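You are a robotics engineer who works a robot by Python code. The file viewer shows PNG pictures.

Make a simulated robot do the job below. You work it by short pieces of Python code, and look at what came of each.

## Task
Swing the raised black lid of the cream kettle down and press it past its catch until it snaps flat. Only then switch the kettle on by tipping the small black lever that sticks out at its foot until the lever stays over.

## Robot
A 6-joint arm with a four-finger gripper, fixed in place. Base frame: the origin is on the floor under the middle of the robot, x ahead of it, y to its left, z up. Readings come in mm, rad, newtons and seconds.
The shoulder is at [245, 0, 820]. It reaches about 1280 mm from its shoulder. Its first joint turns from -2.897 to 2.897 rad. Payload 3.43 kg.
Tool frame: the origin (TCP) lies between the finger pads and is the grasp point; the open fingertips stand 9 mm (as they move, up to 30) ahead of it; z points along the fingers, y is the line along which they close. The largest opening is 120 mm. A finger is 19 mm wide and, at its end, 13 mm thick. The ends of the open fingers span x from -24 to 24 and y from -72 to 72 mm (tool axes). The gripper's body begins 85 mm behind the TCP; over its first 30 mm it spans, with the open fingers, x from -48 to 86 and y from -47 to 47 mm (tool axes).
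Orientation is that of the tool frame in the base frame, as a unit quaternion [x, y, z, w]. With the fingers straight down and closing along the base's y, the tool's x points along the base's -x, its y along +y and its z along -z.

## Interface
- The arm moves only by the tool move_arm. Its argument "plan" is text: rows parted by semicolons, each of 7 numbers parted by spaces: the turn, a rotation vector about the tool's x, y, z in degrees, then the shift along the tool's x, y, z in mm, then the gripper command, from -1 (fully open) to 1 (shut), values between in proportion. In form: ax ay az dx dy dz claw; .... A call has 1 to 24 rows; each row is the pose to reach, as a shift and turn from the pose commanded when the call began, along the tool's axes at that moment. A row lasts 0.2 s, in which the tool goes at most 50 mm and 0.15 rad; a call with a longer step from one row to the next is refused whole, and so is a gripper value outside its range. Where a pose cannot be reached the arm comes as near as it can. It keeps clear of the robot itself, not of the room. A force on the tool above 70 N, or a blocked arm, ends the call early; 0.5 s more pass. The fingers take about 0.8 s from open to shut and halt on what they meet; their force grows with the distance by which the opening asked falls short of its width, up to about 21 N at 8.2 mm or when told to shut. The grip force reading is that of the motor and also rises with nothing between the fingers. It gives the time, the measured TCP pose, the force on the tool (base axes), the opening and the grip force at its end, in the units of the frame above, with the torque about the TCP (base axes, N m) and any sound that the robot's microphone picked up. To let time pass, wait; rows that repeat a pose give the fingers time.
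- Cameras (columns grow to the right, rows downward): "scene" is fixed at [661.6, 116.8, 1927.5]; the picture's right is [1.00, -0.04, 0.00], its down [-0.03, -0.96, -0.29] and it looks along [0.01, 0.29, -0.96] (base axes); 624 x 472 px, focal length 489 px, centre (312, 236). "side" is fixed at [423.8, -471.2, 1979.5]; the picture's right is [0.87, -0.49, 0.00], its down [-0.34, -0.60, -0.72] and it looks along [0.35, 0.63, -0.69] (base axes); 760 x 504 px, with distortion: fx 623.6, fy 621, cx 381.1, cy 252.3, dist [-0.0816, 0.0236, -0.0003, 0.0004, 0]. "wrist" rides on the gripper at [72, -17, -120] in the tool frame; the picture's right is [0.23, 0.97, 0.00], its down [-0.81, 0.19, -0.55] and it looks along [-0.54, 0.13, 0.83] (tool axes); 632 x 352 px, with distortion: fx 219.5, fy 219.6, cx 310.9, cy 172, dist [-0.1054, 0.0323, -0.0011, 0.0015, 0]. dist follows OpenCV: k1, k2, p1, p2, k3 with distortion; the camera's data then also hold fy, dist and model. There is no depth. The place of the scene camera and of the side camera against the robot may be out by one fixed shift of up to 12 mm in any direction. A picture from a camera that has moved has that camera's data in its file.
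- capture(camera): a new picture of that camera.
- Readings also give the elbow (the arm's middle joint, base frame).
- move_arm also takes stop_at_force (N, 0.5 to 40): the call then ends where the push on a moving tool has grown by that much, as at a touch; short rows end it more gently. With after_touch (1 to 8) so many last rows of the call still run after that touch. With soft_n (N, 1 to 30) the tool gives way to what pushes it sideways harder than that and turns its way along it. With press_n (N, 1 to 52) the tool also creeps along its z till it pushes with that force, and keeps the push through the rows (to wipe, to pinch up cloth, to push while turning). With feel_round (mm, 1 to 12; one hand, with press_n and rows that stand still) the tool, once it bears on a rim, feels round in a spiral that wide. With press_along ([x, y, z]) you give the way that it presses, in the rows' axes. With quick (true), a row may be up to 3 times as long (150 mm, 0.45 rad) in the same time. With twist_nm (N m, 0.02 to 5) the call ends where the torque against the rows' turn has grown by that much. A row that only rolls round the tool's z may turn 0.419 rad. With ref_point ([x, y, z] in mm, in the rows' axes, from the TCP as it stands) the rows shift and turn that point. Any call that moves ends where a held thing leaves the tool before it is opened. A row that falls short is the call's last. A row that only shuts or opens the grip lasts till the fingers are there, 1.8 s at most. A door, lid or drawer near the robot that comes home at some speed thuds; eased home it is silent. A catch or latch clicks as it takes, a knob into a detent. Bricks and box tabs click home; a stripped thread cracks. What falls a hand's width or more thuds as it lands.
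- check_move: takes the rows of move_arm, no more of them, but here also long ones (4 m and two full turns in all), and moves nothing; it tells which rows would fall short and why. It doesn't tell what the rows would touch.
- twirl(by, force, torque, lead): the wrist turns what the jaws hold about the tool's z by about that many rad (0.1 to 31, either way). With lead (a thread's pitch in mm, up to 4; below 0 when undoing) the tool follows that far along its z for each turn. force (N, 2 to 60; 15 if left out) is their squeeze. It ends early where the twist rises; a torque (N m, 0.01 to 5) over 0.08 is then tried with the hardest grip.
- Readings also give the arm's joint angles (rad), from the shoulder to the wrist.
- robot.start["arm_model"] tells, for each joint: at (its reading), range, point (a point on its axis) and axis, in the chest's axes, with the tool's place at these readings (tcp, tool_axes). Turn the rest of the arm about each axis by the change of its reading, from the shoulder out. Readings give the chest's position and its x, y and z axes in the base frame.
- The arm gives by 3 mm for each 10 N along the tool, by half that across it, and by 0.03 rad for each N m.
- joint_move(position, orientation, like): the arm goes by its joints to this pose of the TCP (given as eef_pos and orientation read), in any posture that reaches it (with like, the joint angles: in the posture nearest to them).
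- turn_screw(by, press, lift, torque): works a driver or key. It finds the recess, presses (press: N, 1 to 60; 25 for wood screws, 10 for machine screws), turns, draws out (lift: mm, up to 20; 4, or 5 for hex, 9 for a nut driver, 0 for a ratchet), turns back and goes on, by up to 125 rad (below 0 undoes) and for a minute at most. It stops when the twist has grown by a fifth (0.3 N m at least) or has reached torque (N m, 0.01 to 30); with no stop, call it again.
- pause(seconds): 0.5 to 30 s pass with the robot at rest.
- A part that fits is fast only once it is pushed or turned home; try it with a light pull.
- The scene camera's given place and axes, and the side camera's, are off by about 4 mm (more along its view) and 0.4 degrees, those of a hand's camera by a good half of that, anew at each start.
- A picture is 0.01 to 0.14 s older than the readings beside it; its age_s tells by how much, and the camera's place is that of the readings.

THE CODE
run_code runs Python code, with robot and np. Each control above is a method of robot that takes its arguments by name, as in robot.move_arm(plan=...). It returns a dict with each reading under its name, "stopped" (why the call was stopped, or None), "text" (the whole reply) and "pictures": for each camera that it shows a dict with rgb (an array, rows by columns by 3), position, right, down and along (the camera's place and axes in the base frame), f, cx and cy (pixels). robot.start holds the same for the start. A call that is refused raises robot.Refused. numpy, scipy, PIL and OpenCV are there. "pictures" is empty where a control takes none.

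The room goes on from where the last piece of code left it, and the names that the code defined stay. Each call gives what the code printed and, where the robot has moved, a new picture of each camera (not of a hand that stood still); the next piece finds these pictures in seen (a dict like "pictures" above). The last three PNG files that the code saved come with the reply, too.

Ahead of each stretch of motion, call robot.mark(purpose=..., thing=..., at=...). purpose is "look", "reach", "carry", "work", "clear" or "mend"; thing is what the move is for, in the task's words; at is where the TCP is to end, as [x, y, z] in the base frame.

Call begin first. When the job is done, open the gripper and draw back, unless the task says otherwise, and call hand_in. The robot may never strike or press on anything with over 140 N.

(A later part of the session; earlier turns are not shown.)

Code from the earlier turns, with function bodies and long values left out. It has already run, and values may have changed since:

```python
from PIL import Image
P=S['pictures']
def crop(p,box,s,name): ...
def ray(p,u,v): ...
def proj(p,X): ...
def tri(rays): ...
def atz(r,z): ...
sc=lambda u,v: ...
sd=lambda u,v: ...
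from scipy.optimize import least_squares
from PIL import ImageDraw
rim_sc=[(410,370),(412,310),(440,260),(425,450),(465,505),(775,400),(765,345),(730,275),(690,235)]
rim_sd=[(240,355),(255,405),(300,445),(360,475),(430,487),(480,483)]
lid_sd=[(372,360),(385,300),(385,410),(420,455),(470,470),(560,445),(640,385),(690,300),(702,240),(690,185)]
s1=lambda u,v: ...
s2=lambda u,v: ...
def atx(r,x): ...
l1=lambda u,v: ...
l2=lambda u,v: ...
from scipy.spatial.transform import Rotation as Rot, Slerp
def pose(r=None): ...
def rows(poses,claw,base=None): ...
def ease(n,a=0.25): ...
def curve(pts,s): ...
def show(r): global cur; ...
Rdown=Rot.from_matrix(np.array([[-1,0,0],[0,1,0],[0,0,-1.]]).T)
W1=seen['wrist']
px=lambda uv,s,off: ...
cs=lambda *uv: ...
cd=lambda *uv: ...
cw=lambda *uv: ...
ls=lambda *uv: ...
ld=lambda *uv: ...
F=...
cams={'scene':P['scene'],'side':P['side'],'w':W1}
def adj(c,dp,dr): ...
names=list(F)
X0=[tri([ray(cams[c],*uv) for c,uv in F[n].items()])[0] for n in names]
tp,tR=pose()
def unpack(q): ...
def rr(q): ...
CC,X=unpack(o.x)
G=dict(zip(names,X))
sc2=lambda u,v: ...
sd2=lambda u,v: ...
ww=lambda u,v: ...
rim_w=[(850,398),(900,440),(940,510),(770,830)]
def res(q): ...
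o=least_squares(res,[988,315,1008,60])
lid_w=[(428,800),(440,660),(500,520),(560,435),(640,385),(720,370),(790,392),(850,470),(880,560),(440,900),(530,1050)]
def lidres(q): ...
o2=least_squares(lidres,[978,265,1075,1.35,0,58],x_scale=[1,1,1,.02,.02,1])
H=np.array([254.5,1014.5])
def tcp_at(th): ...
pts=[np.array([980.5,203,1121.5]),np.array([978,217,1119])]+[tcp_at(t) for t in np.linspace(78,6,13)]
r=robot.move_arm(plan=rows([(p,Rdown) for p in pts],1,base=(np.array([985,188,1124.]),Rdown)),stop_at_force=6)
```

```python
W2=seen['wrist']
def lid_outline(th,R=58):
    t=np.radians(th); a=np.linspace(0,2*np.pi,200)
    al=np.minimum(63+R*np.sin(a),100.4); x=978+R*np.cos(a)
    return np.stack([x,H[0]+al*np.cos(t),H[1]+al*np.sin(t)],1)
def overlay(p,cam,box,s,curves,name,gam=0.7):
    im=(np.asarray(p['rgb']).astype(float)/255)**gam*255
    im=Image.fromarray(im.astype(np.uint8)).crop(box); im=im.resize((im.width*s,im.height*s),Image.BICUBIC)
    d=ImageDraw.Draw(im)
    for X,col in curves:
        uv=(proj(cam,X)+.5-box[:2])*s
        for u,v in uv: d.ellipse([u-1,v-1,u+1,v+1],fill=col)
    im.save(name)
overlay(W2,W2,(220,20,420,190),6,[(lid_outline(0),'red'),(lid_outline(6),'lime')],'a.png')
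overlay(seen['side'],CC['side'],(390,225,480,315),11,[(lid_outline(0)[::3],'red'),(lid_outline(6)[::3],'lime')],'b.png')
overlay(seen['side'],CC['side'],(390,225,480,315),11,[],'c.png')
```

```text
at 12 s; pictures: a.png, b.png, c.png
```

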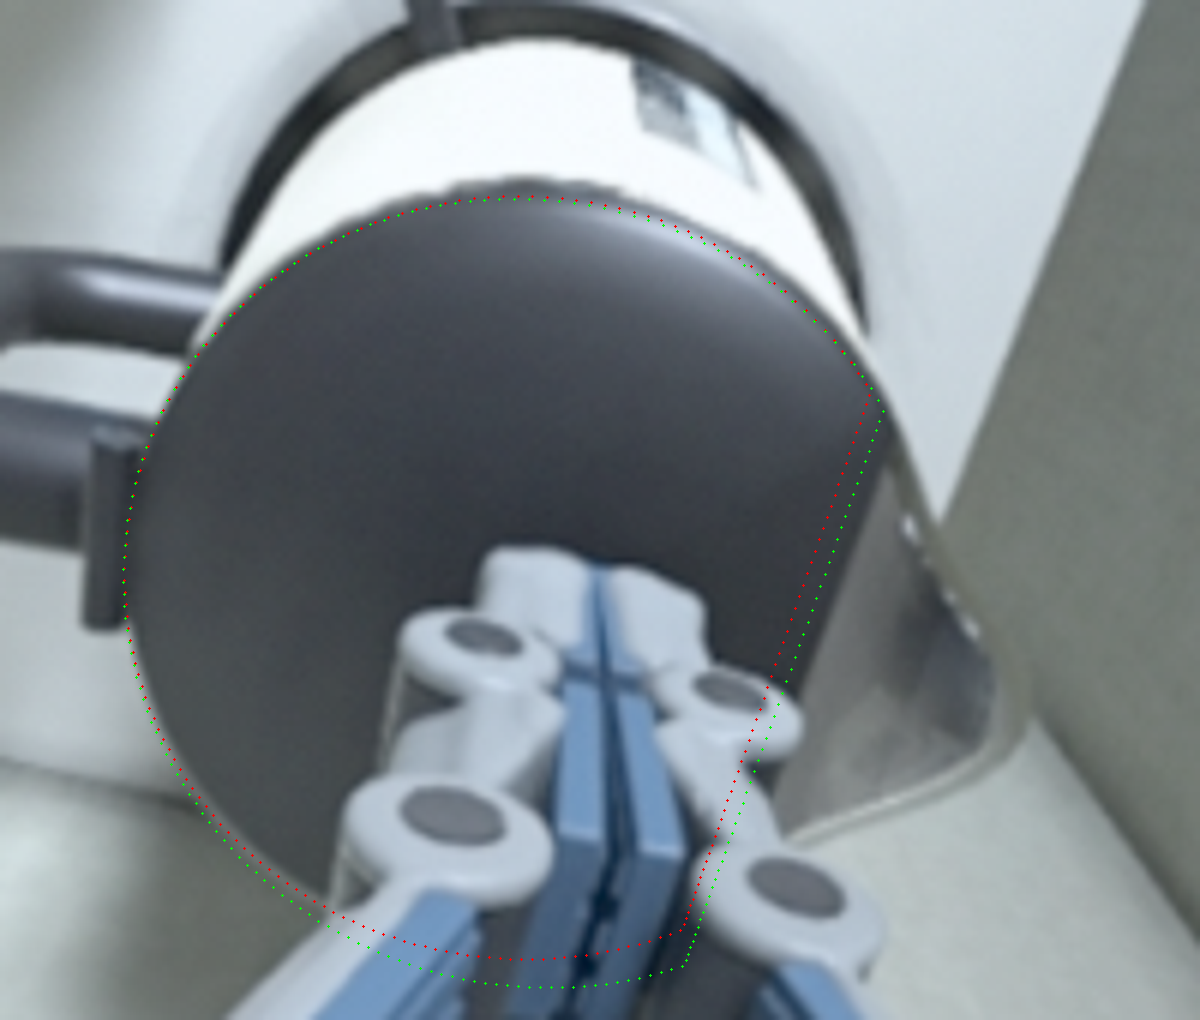

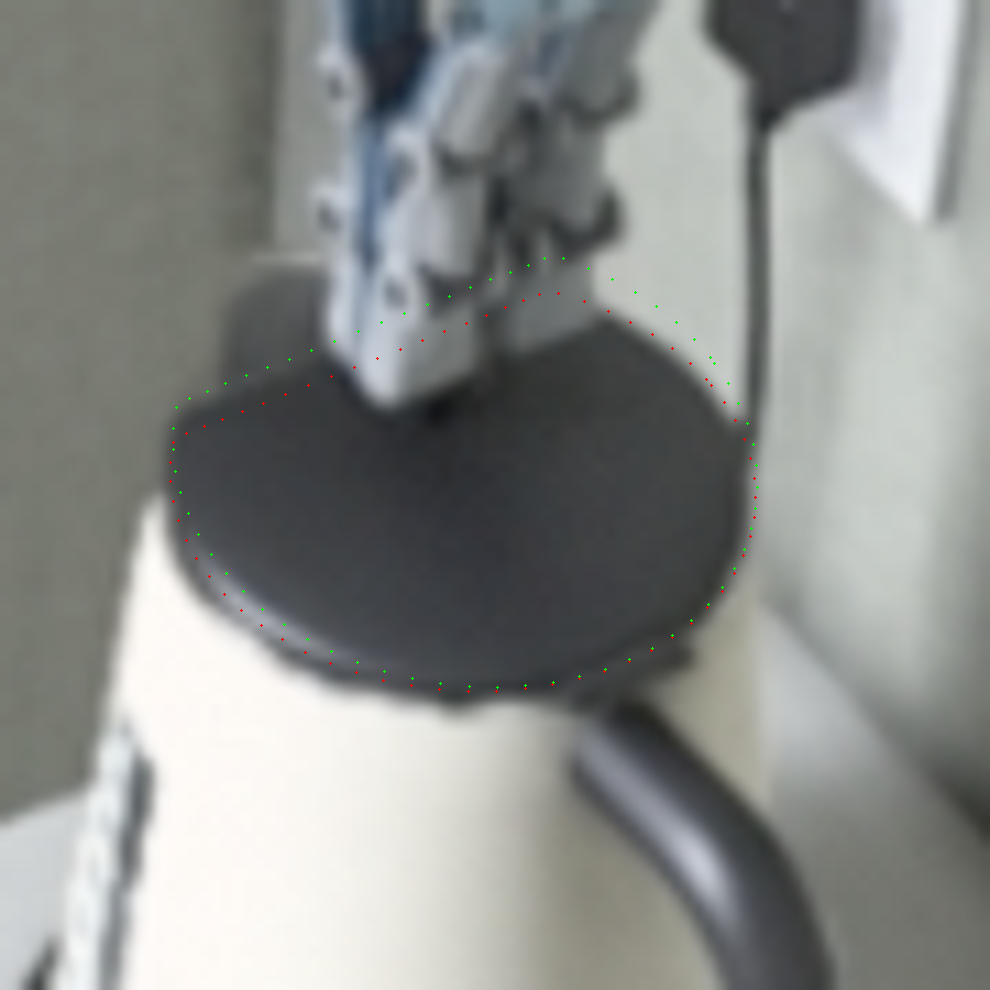

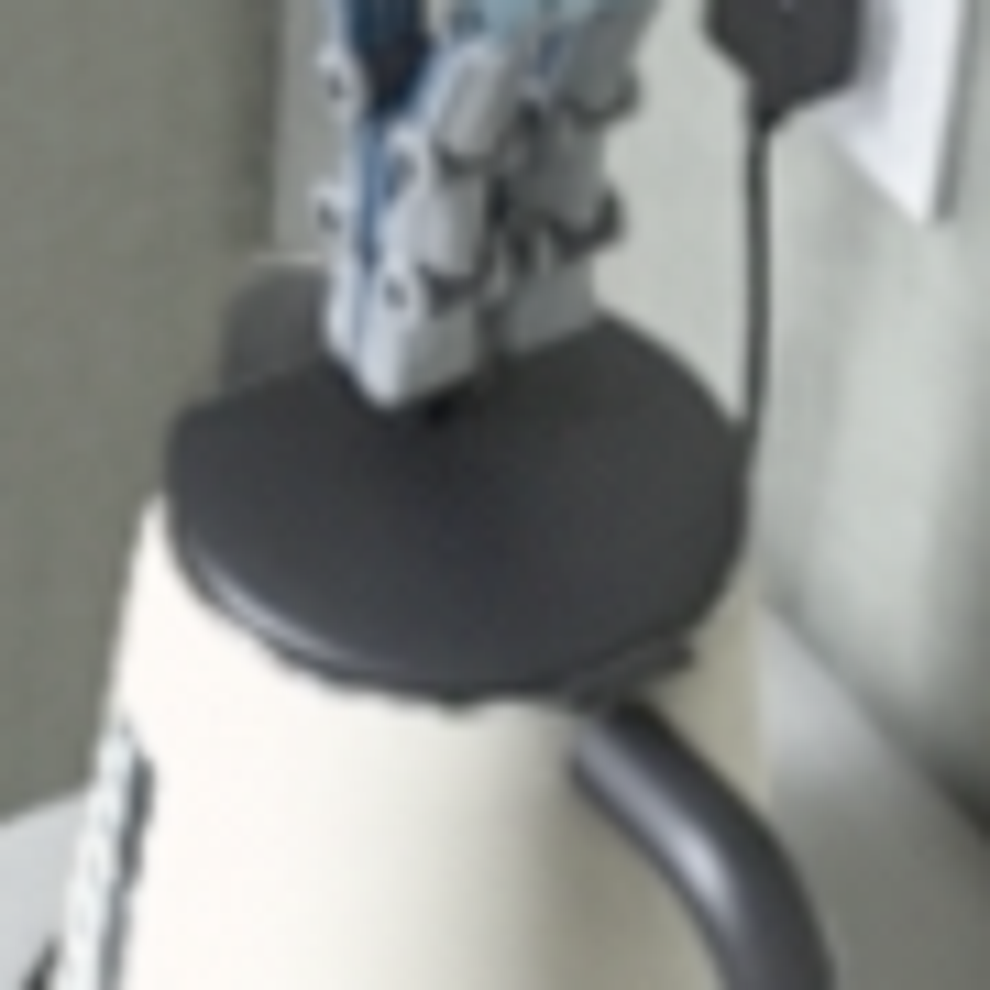

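```python
robot.mark(purpose="work",thing="black lid of the kettle",at=[978,327,1066])
pts=[(978,324.5,1074),(978,326.5,1070),(978,327,1067),(978,327,1064),(978,327,1061)]
r=robot.move_arm(plan=rows([(p,Rdown) for p in pts],1),stop_at_force=6); show(r)
```

```text
t: 13.5
eef_pos: [979.0, 327.6, 1068.1]
orientation: [-0.001, 1.0, 0.002, 0.003]
contact_force: [-0.6, 0.2, 2.0]
wrist_torque: [0.03, 0.02, -0.01]
grip_width: 0.0
grip_force: 13.6
joint angles: [-0.428, 0.527, 0.0, 1.401, -0.002, 1.552, 0.424]
elbow: [473.1, 101.7, 1250.5]
joints allow a turn about the tool's z of: [2.443, -3.316]
chest position: [256.1, -0.3, 815.4]
chest axes: [[0.9999, -0.0001, -0.0134], [0.0001, 1.0, 0.0], [0.0134, 0.0, 0.9999]]
stopped in row 5: the force on the tool changed by as much as was asked; the commanded pose now lies on the row's line, as far along as the tool got
at 14 s; pictures: scene, wrist, side
```

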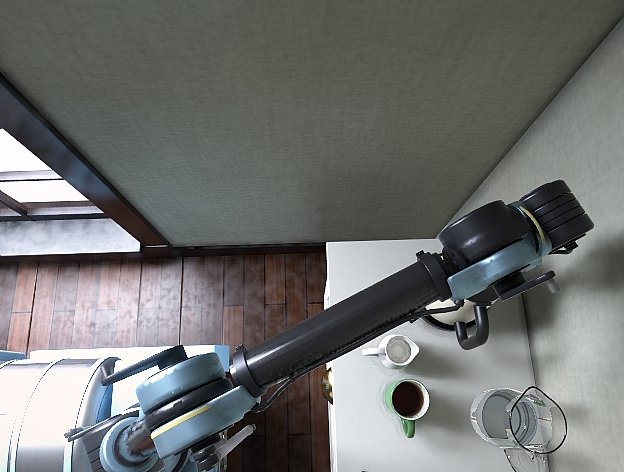

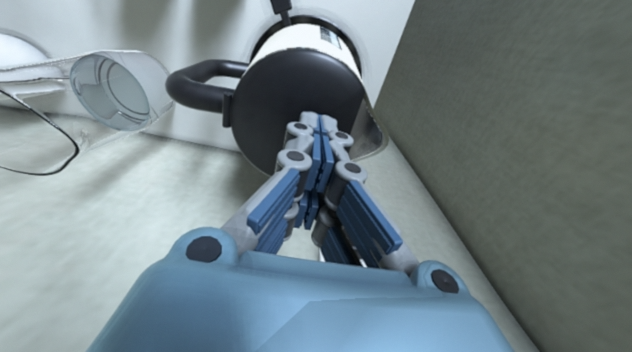

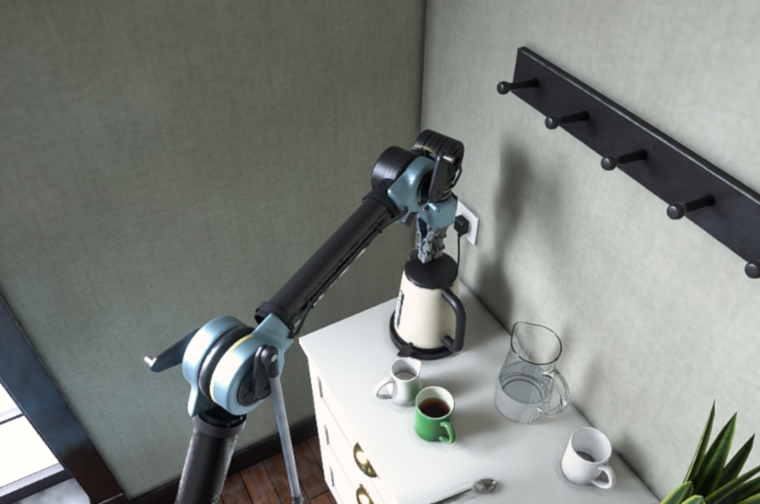

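```python
W3=seen['wrist']
KC=np.array([978.1,317.6])
print('jug',*tri([ray(CC['scene'],398,350),ray(CC['side'],405,370)]))
print('spout',*tri([sc2(236,842),sd2(355,992)]))
for uv in [(80,750),(150,760),(200,795),(30,800)]: print(atz(sc2(*uv),902))
print('table',*tri([ray(CC['scene'],326,242),ray(CC['side'],299,338.5)]))
for uv in [(185,480),(230,330),(400,725)]:
    X=atz(sc2(*uv),803); print('base',X,np.linalg.norm(X[:2]-KC))
def box(x0,x1,hy,z):
    xs=np.linspace(x0,x1,12); ys=np.linspace(-hy,hy,10)
    return [(x,y,z) for x in xs for y in ys]
GP=[]
for z in np.arange(27,-85,-4): GP+=box(-24,24,np.interp(-z,[-27,-8,-4,42,85],[12.5,13,20,21,47]),z)
for z in np.arange(-85,-200,-6): GP+=box(-48,95 if z>-150 else 50,50,z)
GP=np.array(GP)
def clear(p,R):
    X=p+R.apply(GP); rad=np.linalg.norm(X[:,:2]-KC,axis=1)
    kr=np.interp(X[:,2],[825,1010],[79,60]); dk=np.hypot(np.maximum(rad-kr,0),np.maximum(X[:,2]-1020,0))
    dn=np.hypot(np.maximum(np.linalg.norm(X[:,:2]-(978,329),axis=1)-13,0),np.maximum(X[:,2]-1041,0))
    dj=np.minimum(np.linalg.norm(X[:,:2]-(835,183),axis=1)-36,np.linalg.norm(X[:,:2]-(862,182),axis=1)-14)
    dj=np.hypot(np.maximum(dj,0),np.maximum(X[:,2]-905,0))
    return np.array([dk.min(),dn.min(),dj.min()])
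er=np.array([np.cos(np.radians(210)),np.sin(np.radians(210)),0]); et=np.array([np.cos(np.radians(120)),np.sin(np.radians(120)),0]); ez=np.array([0,0,1.])
def lev_R(a_r,a_t):
    z=-(ez+er*np.tan(np.radians(a_r))+et*np.tan(np.radians(a_t))); z/=np.linalg.norm(z)
    x=et-z*(et@z); x/=np.linalg.norm(x)
    return Rot.from_matrix(np.stack([x,np.cross(z,x),z],1))
def tip(r_,z,t=0): return np.r_[KC,0]+er*r_+et*t+ez*z
for a_r,a_t in [(10,0),(10,10),(10,15),(12,15),(15,15),(8,15),(12,20)]:
    R=lev_R(a_r,a_t); print(a_r,a_t,clear(tip(116,818)-R.apply([0,0,27]),R))
crop({'rgb':(np.asarray(W3['rgb'])/255)**.7*255},(250,0,330,50),12,'a.png')
```

```text
jug [833.8 183.6 896.7] [1.4, 1.4]
spout [873.1 182.8 903.5] [0.8, 0.8]
[823.6 215.4 902. ]
[847.4 211.1 902. ]
[863.4 198.7 902. ]
[805.1 199.2 902. ]
table [699.1 452.5 788.1] [0.3, 0.3]
base [889.2 326.1 803. ] 89.26333562325831
base [912.6 385.1 803. ] 94.0462022844551
base [961.6 229.7 803. ] 89.46520015585017
10 0 [18.8 79.   0. ]
10 10 [19.3 78.8  8.3]
10 15 [19.5 79.1 15.4]
12 15 [23.8 83.2 13.7]
15 15 [24.7 89.4 11.8]
8 15 [15.3 75.  17.2]
12 20 [24.4 83.4 21.4]
at 14 s; pictures: a.png
```

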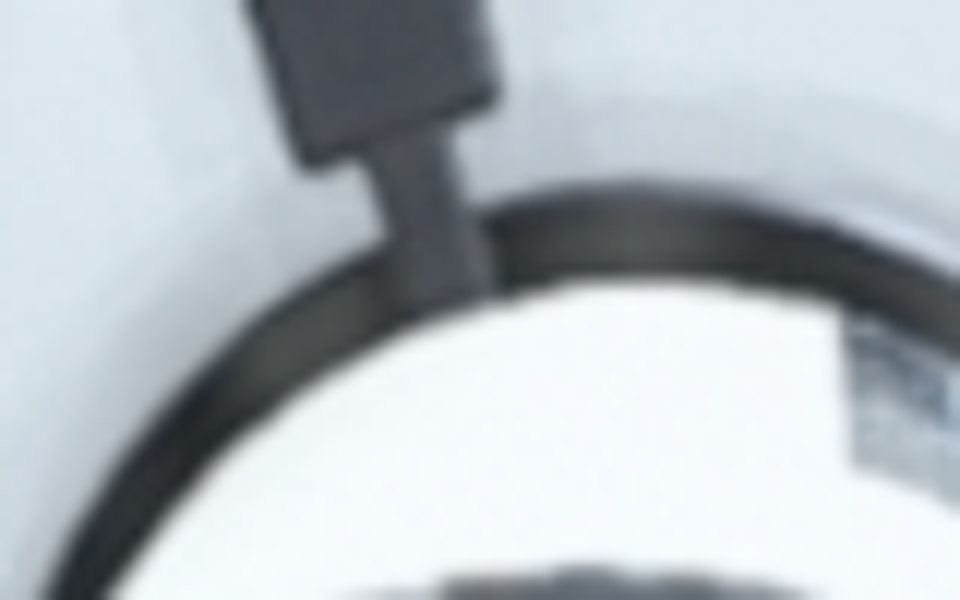

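```python
RL=lev_R(12,17)
p0,R0=pose()
T0=p0+R0.apply([0,0,27]); Tend=tip(117,866,1)
n=15; s=ease(n,0.3)
T=curve([T0,(962,322,1066),(905,300,1062),(866,277,1000),(868,265,920),Tend],s)
sl=Slerp([0,1],Rot.concatenate([R0,RL]))
u=np.clip((np.arange(1,n+1)-1)/(n-3),0,1); u=0.5*u+0.5*(3*u**2-2*u**3)
Rs=sl(u)
poses=[(T[i]-Rs[i].apply([0,0,27]),Rs[i]) for i in range(n)]
pp,Rp=p0,R0
for (p,R),t in zip(poses,T):
    print(t,p,clear(p,R),round(np.linalg.norm(p-pp),1),round((Rp.inv()*R).magnitude(),3)); pp,Rp=p,R
plan2=rows(poses,1)
print(robot.check_move(plan=plan2)['text'])
```

```text
[ 977.1  327.  1045.2] [ 976.9  326.9 1072.2] [ 25.    4.1 198.5] 4.6 0.0
[ 970.6  324.9 1056.4] [ 969.9  324.8 1083.4] [ 35.8  15.3 202.7] 13.4 0.058
[ 956.3  320.  1069.4] [ 954.9  319.9 1096.4] [ 48.1  28.9 204.7] 20.4 0.078
[ 933.5  311.5 1072.1] [ 931.3  311.5 1099.1] [ 50.7  34.3 195.8] 25.2 0.093
[ 910.   302.2 1064.8] [ 906.9  302.3 1091.6] [ 45.4  43.4 180. ] 27.1 0.105
[ 890.1  293.1 1050.1] [ 886.1  293.5 1076.8] [ 34.5  58.6 160.3] 27.1 0.113
[ 875.8  285.  1029.5] [ 870.8  285.8 1056. ] [ 27.3  74.5 137.5] 26.9 0.117
[ 867.2  278.3 1005.5] [ 861.3  279.6 1031.8] [ 35.5  85.1 112.4] 26.8 0.117
[863.7 273.  979.8] [ 857.   274.8 1005.9] [40.5 93.  86.9] 26.7 0.113
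[864.1 268.9 953.7] [856.8 271.4 979.5] [41.7 89.6 62.3] 26.6 0.105
[867.  265.8 927.6] [859.1 268.9 953.2] [40.4 85.8 40.5] 26.5 0.093
[870.5 263.3 903.2] [862.2 266.9 928.7] [34.7 86.3 29.1] 24.8 0.078
[873.5 261.5 883.4] [865.  265.5 908.7] [33.5 86.1 21.3] 20.2 0.058
[875.6 260.4 870.5] [867.  264.4 895.8] [30.9 84.8 20.8] 13.1 0.0
[876.3 260.  866. ] [867.7 264.  891.3] [29.9 84.3 20.6] 4.5 0.0
every row is in reach
at 14 s; pictures: scene, wrist, side
```

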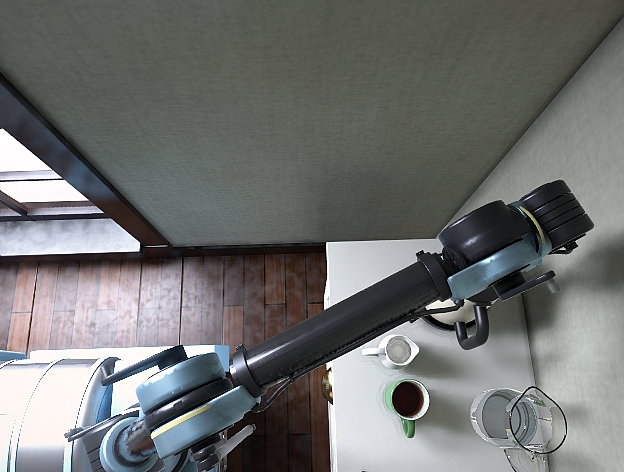

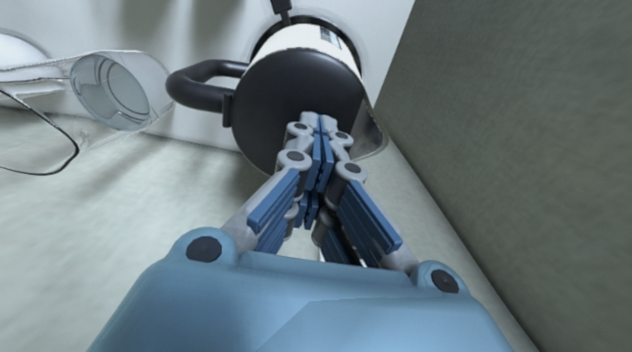

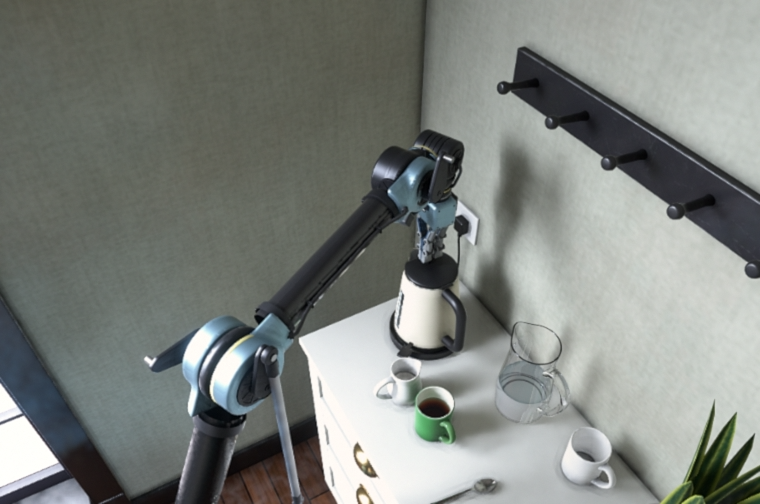

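```python
robot.mark(purpose="reach",thing="small black lever at the kettle's foot",at=[float(x) for x in poses[-1][0]])
r=robot.move_arm(plan=plan2); show(r)
W4=r['pictures']['wrist']
pad=np.array([G['lev1'],G['lev2'],G['lev4'],G['lev3'],G['levroot']])
overlay(W4,W4,(250,50,420,190),7,[(pad,'red')],'a.png')
overlay(r['pictures']['side'],CC['side'],(360,230,480,380),7,[(pad,'red')],'b.png')
```

```text
t: 17.0
eef_pos: [866.5, 264.3, 892.4]
orientation: [0.505, 0.845, 0.019, 0.177]
contact_force: [-0.7, -0.6, 0.3]
wrist_torque: [-0.03, -0.03, 0.05]
grip_width: 0.0
grip_force: 17.2
joint angles: [-0.513, 0.211, 0.0, 1.983, -0.298, 1.354, 1.627]
elbow: [335.4, 51.8, 1304.7]
joints allow a turn about the tool's z of: [1.396, -4.538]
chest position: [256.1, -0.3, 815.4]
chest axes: [[0.9999, 0.0, -0.0134], [0.0, 1.0, 0.0], [0.0134, 0.0, 0.9999]]
Traceback (most recent call last):
  File "code14", line 4, in <module>
    W4=r['pictures']['wrist']
       ~~~~~~~~~~~~~^^^^^^^^^
KeyError: 'wrist'
at 17 s; pictures: scene, wrist, side
```

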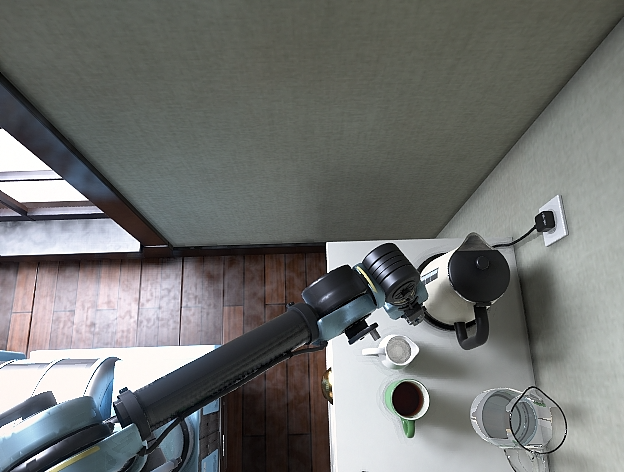

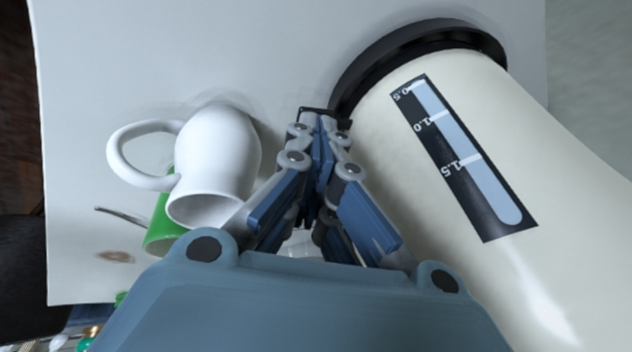

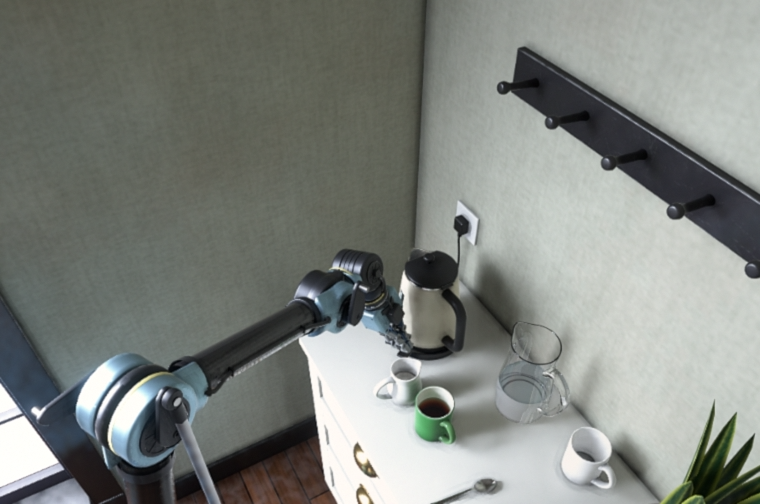

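```python
W4=seen['wrist']
pad=np.array([G['lev1'],G['lev2'],G['lev4'],G['lev3'],G['levroot']])
padl=np.vstack([np.linspace(pad[i],pad[(i+1)%4],12) for i in range(4)])
overlay(W4,W4,(270,80,380,160),10,[(padl,'red')],'a.png')
overlay(seen['side'],CC['side'],(360,230,480,380),7,[(padl,'red'),(lid_outline(0)[::4],'red')],'b.png')
crop(seen['scene'],(380,210,560,370),6,'c.png')
```

```text
at 17 s; pictures: a.png, b.png, c.png
```

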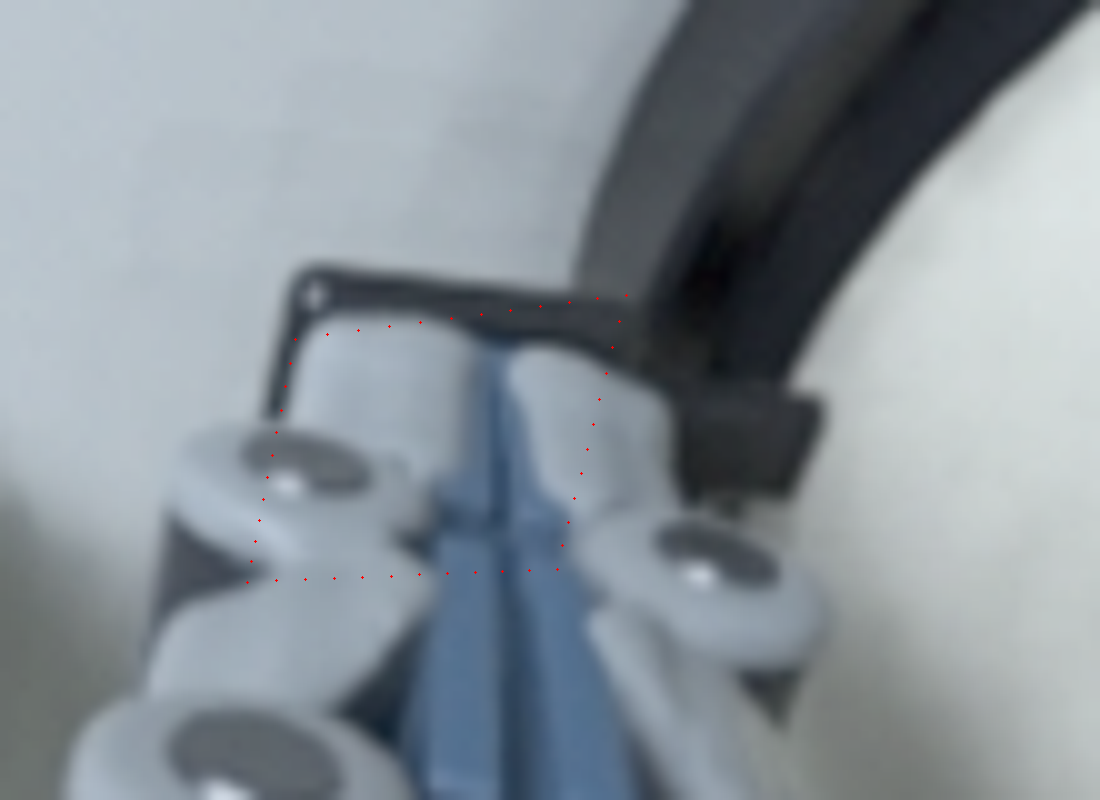

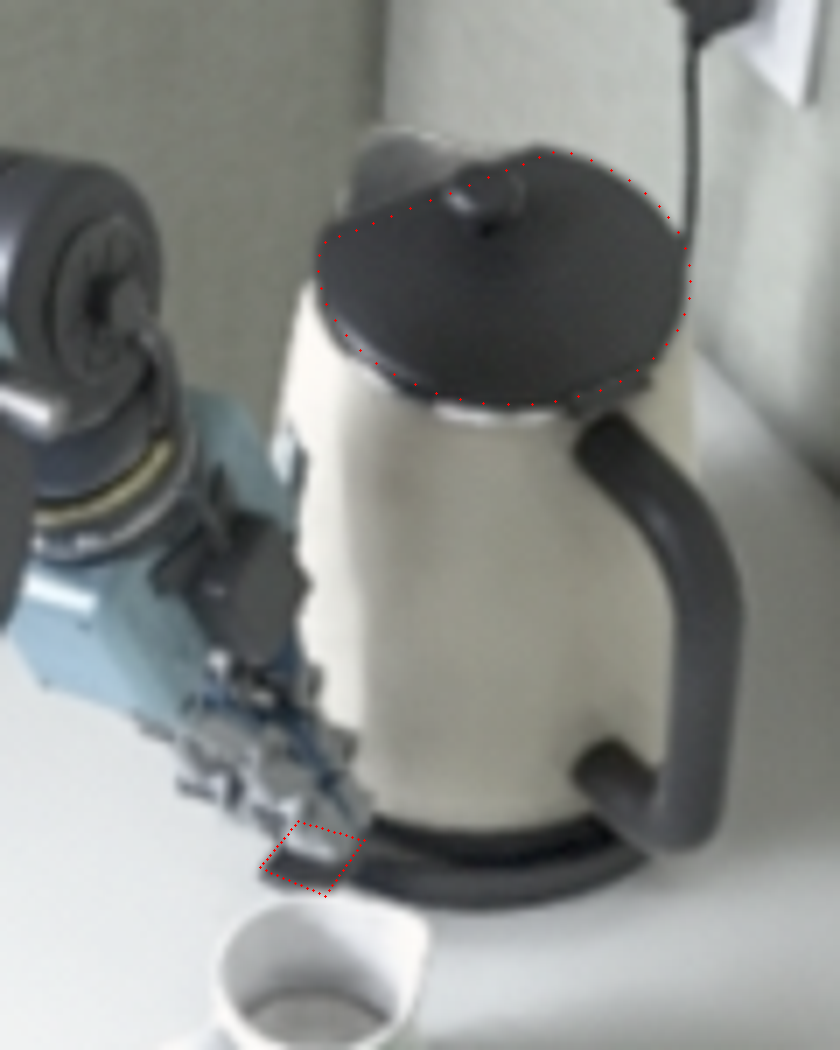

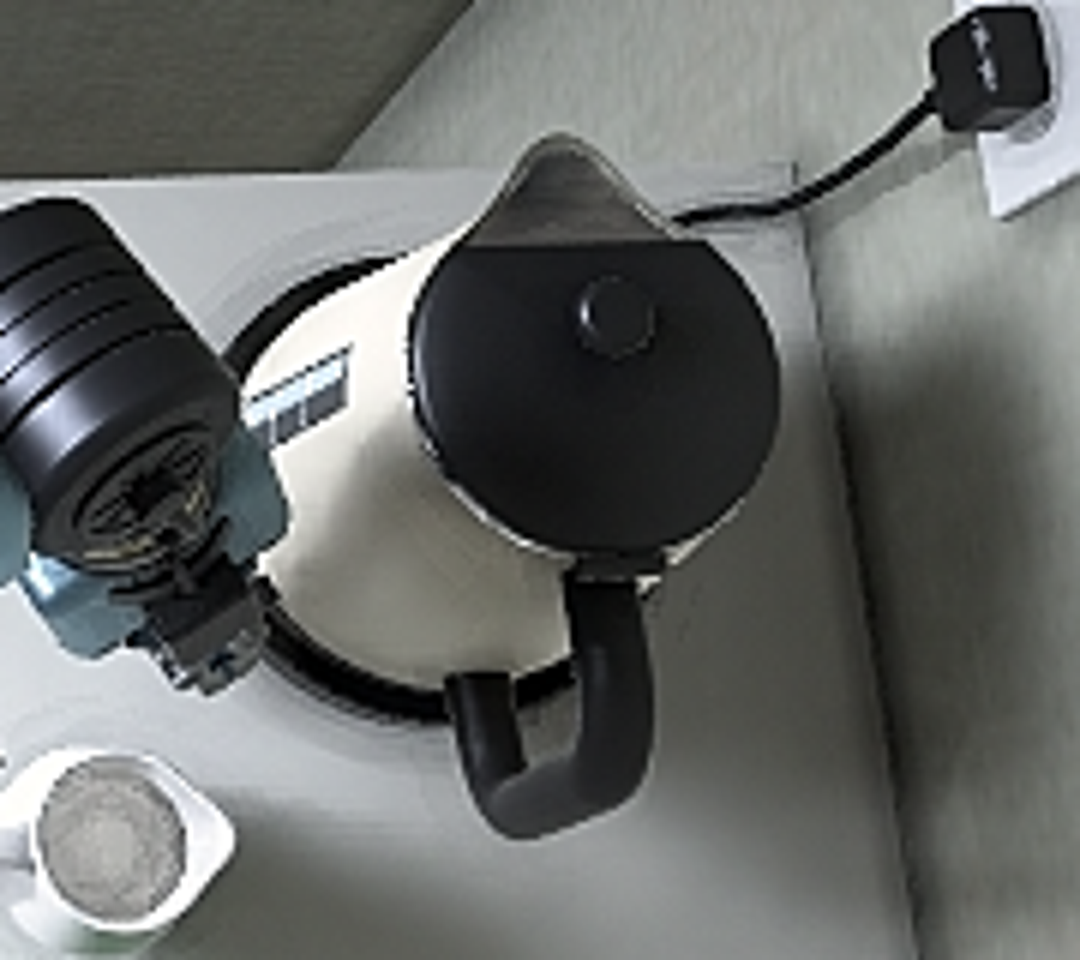

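```python
zs=np.arange(861,813,-4.0)
poses=[(tip(np.interp(z,[815,840],[114.5,116.5]),z,0.5)-RL.apply([0,0,27]),RL) for z in zs]
robot.mark(purpose="work",thing="small black lever at the kettle's foot",at=[float(x) for x in poses[-1][0]])
r=robot.move_arm(plan=rows(poses,1),stop_at_force=7); show(r)
p,R=pose(); print('tip',p+R.apply([0,0,27]))
```

```text
t: 19.5
eef_pos: [868.8, 264.5, 859.1]
orientation: [0.507, 0.844, 0.018, 0.175]
contact_force: [-1.0, 0.0, 1.7]
wrist_torque: [0.0, 0.02, 0.01]
grip_width: 0.0
grip_force: 17.9
joint angles: [-0.515, 0.244, 0.0, 2.058, -0.302, 1.358, 1.63]
elbow: [350.0, 57.4, 1303.8]
joints allow a turn about the tool's z of: [1.396, -4.538]
chest position: [256.1, -0.3, 815.5]
chest axes: [[0.9999, 0.0, -0.0133], [0.0, 1.0, 0.0], [0.0133, 0.0, 0.9999]]
heard: click
stopped in row 9: the force on the tool changed by as much as was asked; the commanded pose now lies on the row's line, as far along as the tool got
tip [877.3 260.5 833.8]
at 19 s; pictures: scene, wrist, side
```

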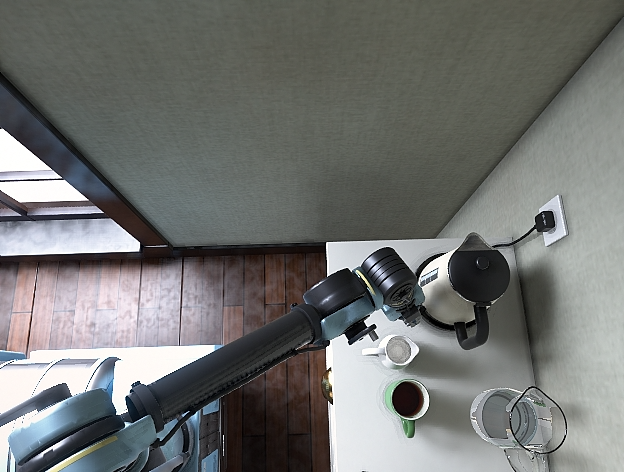

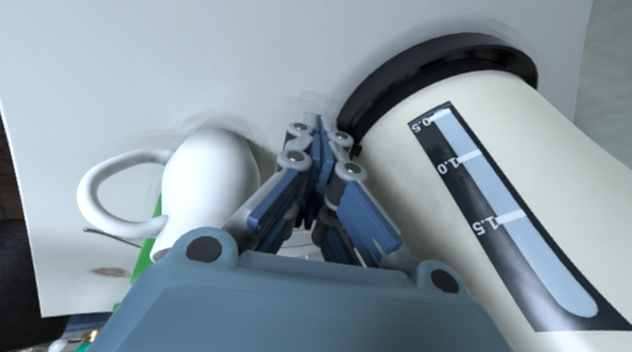

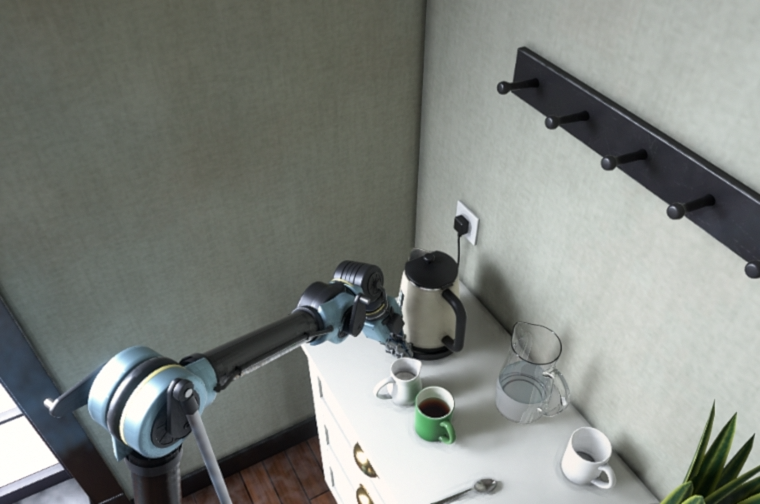

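```python
W5=seen['wrist']
overlay(W5,W5,(270,80,390,180),9,[(padl,'red')],'a.png',0.55)
overlay(seen['side'],CC['side'],(375,320,445,380),14,[(padl,'red')],'b.png',0.6)
```

```text
at 19 s; pictures: a.png, b.png
```

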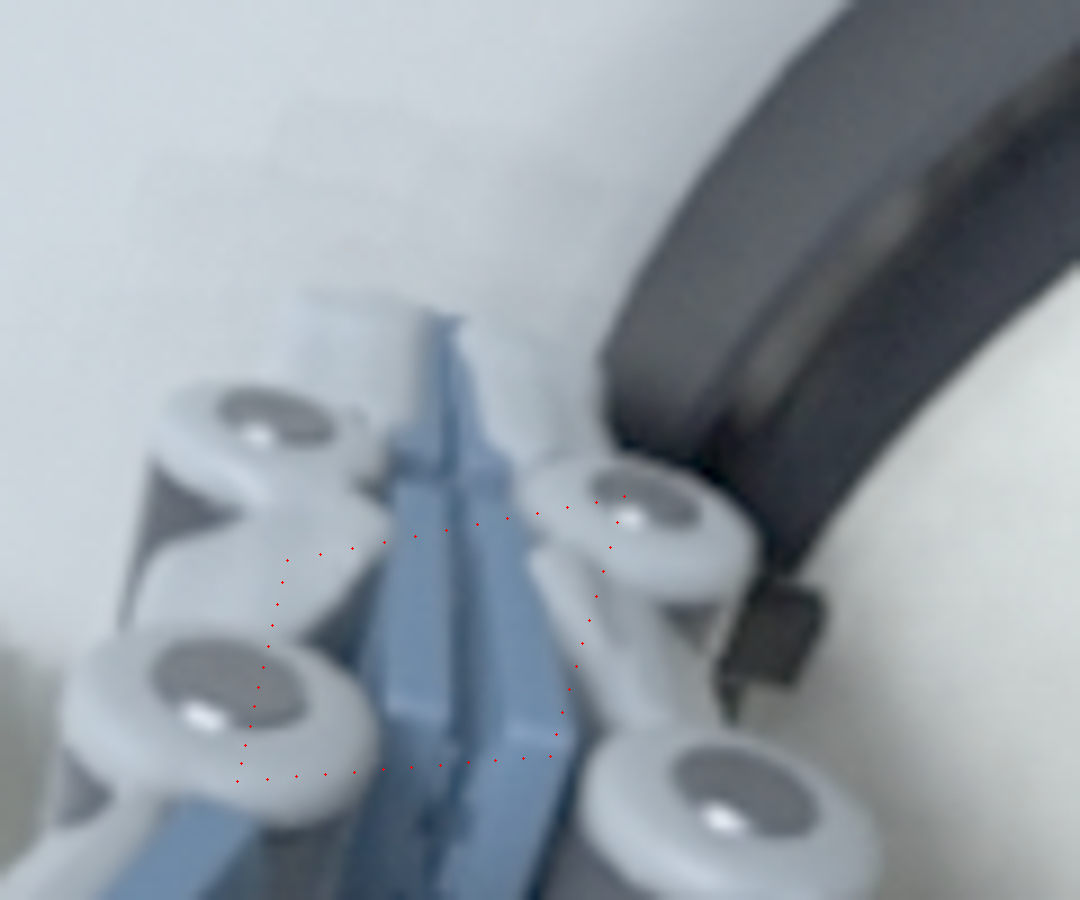

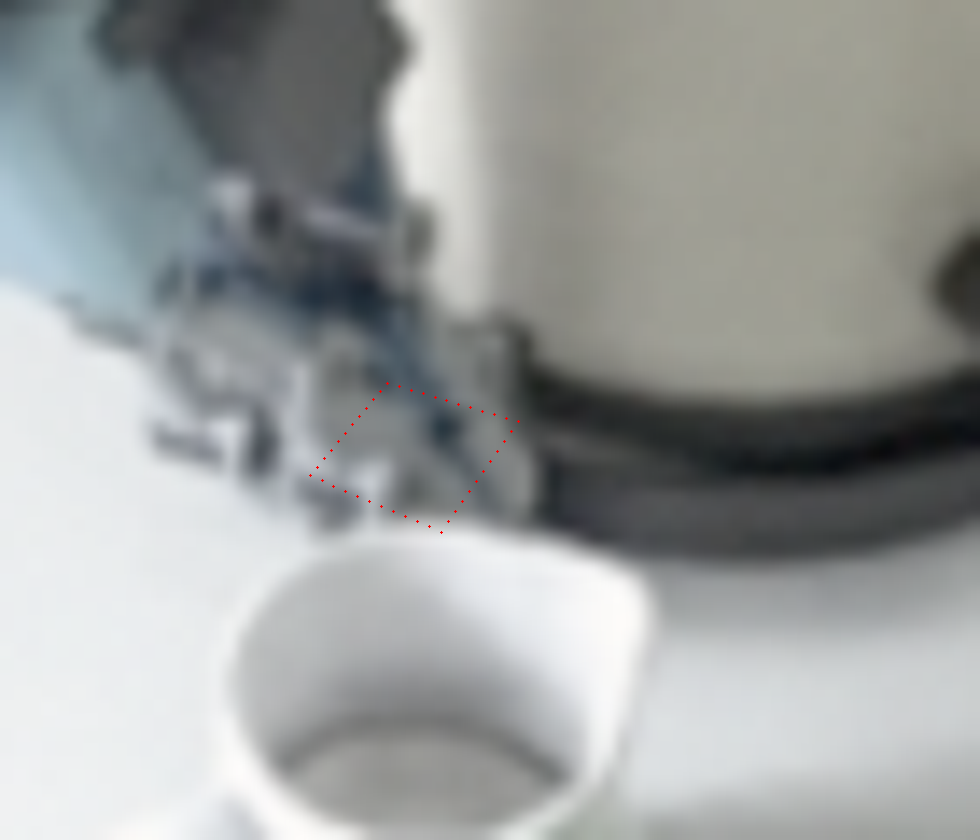

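```python
p0,R0=pose(); pe=np.array([866.5,264.3,892.4])
robot.mark(purpose="clear",thing="small black lever at the kettle's foot",at=[float(x) for x in pe])
r=robot.move_arm(plan=rows([(p0+(pe-p0)*f,RL) for f in (0.25,0.7,1)],1)); show(r)
W6=robot.capture(camera='wrist')['pictures']['wrist']
overlay(W6,W6,(270,80,380,160),10,[(padl,'red')],'a.png')
```

```text
t: 21.2
eef_pos: [866.5, 263.2, 890.2]
orientation: [0.507, 0.844, 0.017, 0.177]
contact_force: [-0.1, 0.1, -0.4]
wrist_torque: [-0.01, -0.01, -0.01]
grip_width: 0.0
grip_force: 17.5
joint angles: [-0.517, 0.213, 0.0, 1.986, -0.304, 1.36, 1.634]
elbow: [334.8, 52.2, 1303.7]
joints allow a turn about the tool's z of: [1.396, -4.538]
chest position: [256.1, -0.3, 815.4]
chest axes: [[0.9999, 0.0, -0.0133], [0.0, 1.0, 0.0], [0.0133, 0.0, 0.9999]]
at 21 s; pictures: scene, wrist, side, a.png
```

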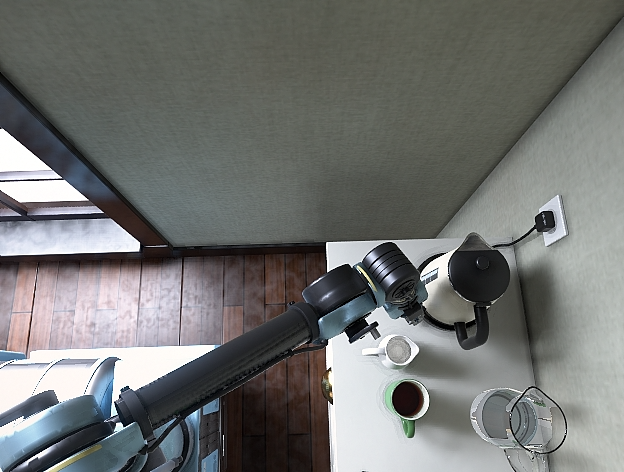

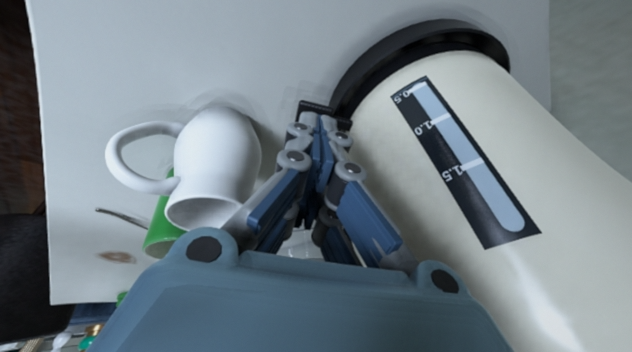

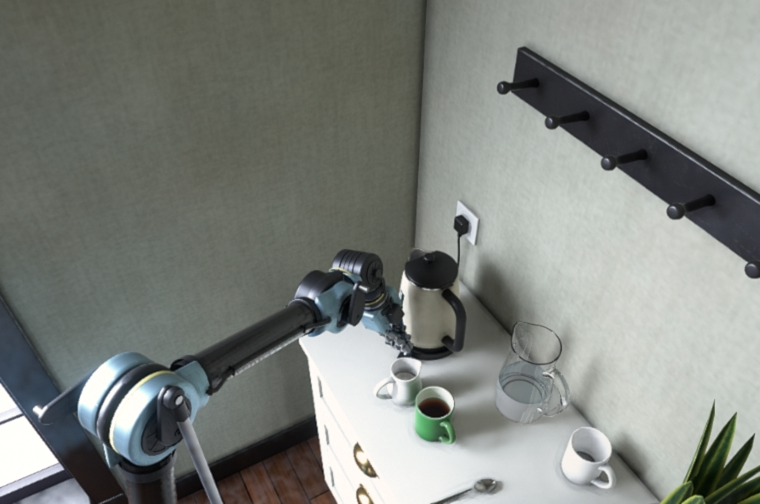

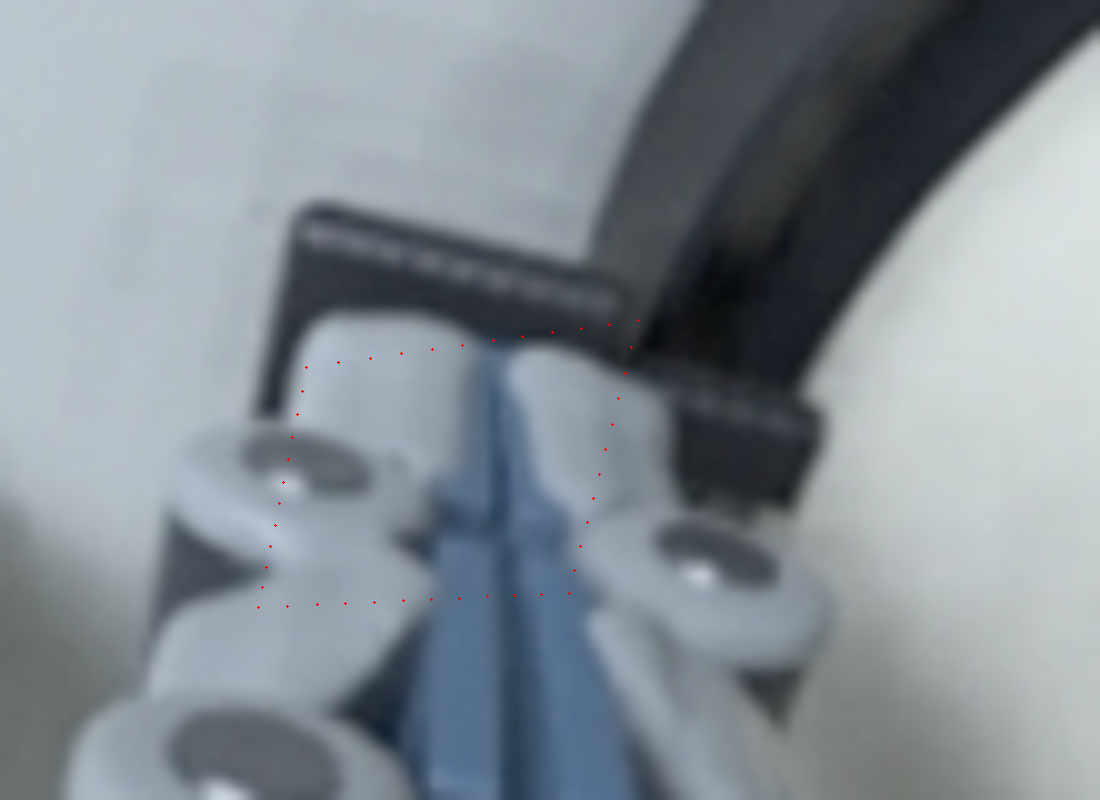

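```python
def onplane(r_,t):
    o_,d_=r_; k=(t-(o_-np.r_[KC,0])@et)/(d_@et); X=o_+k*d_; return np.array([(X-np.r_[KC,0])@er,X[2]])
c10=lambda u,v: px((u,v),10,(270,80))
print('before',onplane(ray(W4,*c10(303,262)),12.3),onplane(ray(W4,*c10(590,297)),12.3))
print('after',onplane(ray(W6,*c10(308,200)),12.3),onplane(ray(W6,*c10(600,270)),12.3))
p0,R0=pose()
n=12; s=ease(n,0.3)
C=curve([p0,(835,280,965),(770,295,1040),(700,300,1085)],s)
claw=np.clip(1-np.maximum(np.arange(1,n+1)-6,0)*0.4,-1,1)
for c,k in zip(C,claw): print(c,k,clear(c,RL))
plan3=rows([(c,RL) for c in C],claw)
print(robot.check_move(plan=plan3)['text'])
```

```text
before [123.9 830.8] [ 99.6 831.4]
after [123.  818.2] [ 98.3 823.9]
[864.5 264.5 895.9] 1.0 [33.1 87.  19.8]
[858.8 268.1 911.7] 1.0 [38.4 90.5 22.1]
[849.8 273.2 934.6] 1.0 [46.8 96.2 29. ]
[837.9 278.8 959.7] 1.0 [ 57.8 106.4  45. ]
[823.3 284.1 983.6] 1.0 [ 71.5 124.3  66.9]
[ 806.   288.7 1005.7] 1.0 [ 88.3 139.8  89.8]
[ 786.3  292.6 1026. ] 0.6 [108.1 157.3 112.8]
[ 764.6  295.6 1044.2] 0.19999999999999996 [128.8 177.9 135.6]
[ 741.4  297.7 1060.3] -0.20000000000000018 [152.8 200.1 158.1]
[ 720.1  299.  1073.3] -0.6000000000000001 [175.6 221.2 178.1]
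[ 705.3  299.7 1082. ] -1.0 [191.8 236.3 191.8]
[ 700.  300. 1085.] -1.0 [197.5 241.8 196.6]
every row is in reach
at 21 s; pictures: scene, wrist, side
```

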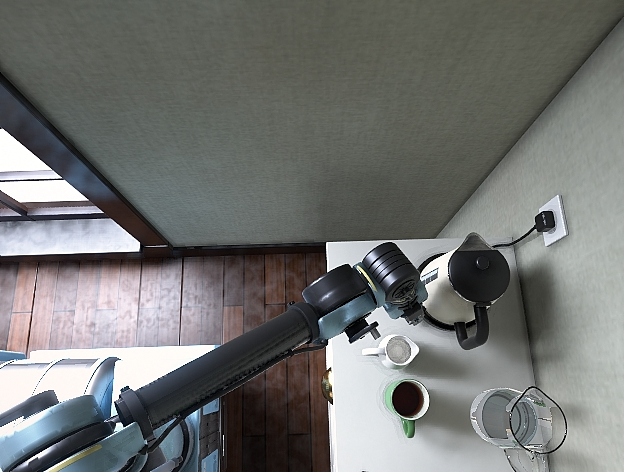

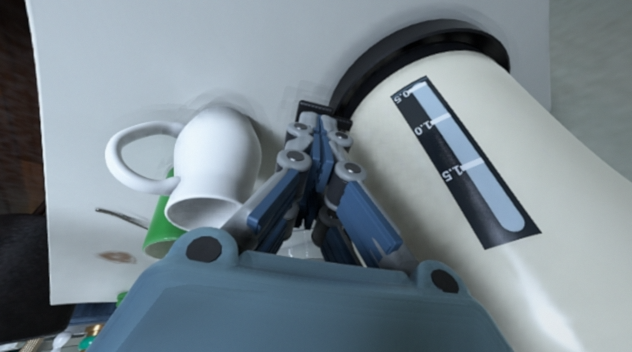

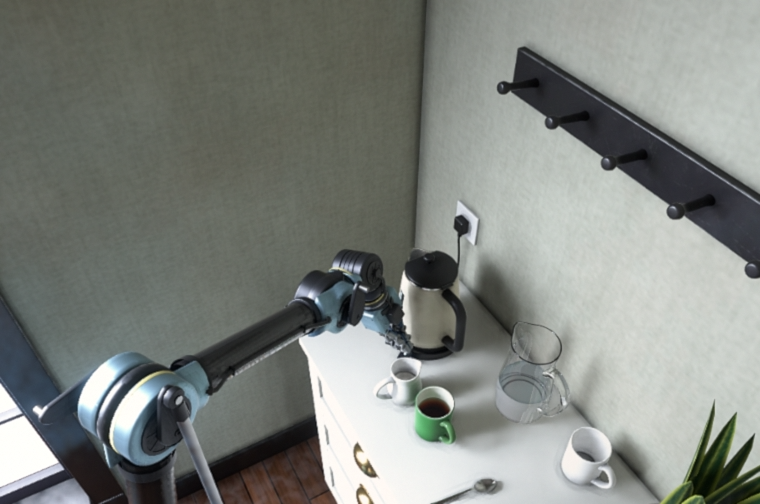

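```python
robot.mark(purpose="clear",thing="kettle",at=[700,300,1085])
r=robot.move_arm(plan=plan3); show(r)
A=robot.capture(camera='scene')['pictures']['scene']; B=robot.capture(camera='side')['pictures']['side']
def pair(a,b,box,s,name):
    ims=[Image.fromarray(np.asarray(p['rgb']).astype(np.uint8)).crop(box) for p in(a,b)]
    w,h=ims[0].size; o=Image.new('RGB',(2*w*s,h*s))
    for i,m in enumerate(ims): o.paste(m.resize((w*s,h*s),Image.BICUBIC),(i*w*s,0))
    o.save(name)
pair(P['scene'],A,(355,220,540,445),4,'a.png'); pair(P['side'],B,(370,230,480,410),6,'b.png')
```

```text
t: 23.9
eef_pos: [698.7, 303.1, 1085.7]
orientation: [0.504, 0.845, 0.018, 0.177]
contact_force: [0.3, -0.4, 0.0]
wrist_torque: [-0.01, -0.03, -0.03]
grip_width: 119.6
grip_force: 0.0
joint angles: [-0.757, -0.098, 0.0, 1.557, -0.344, 1.433, 1.857]
elbow: [213.5, -31.0, 1316.9]
joints allow a turn about the tool's z of: [1.047, -4.712]
chest position: [256.1, -0.3, 815.5]
chest axes: [[0.9999, 0.0, -0.0133], [0.0, 1.0, -0.0001], [0.0133, 0.0001, 0.9999]]
at 24 s; pictures: scene, wrist, side, a.png, b.png
```

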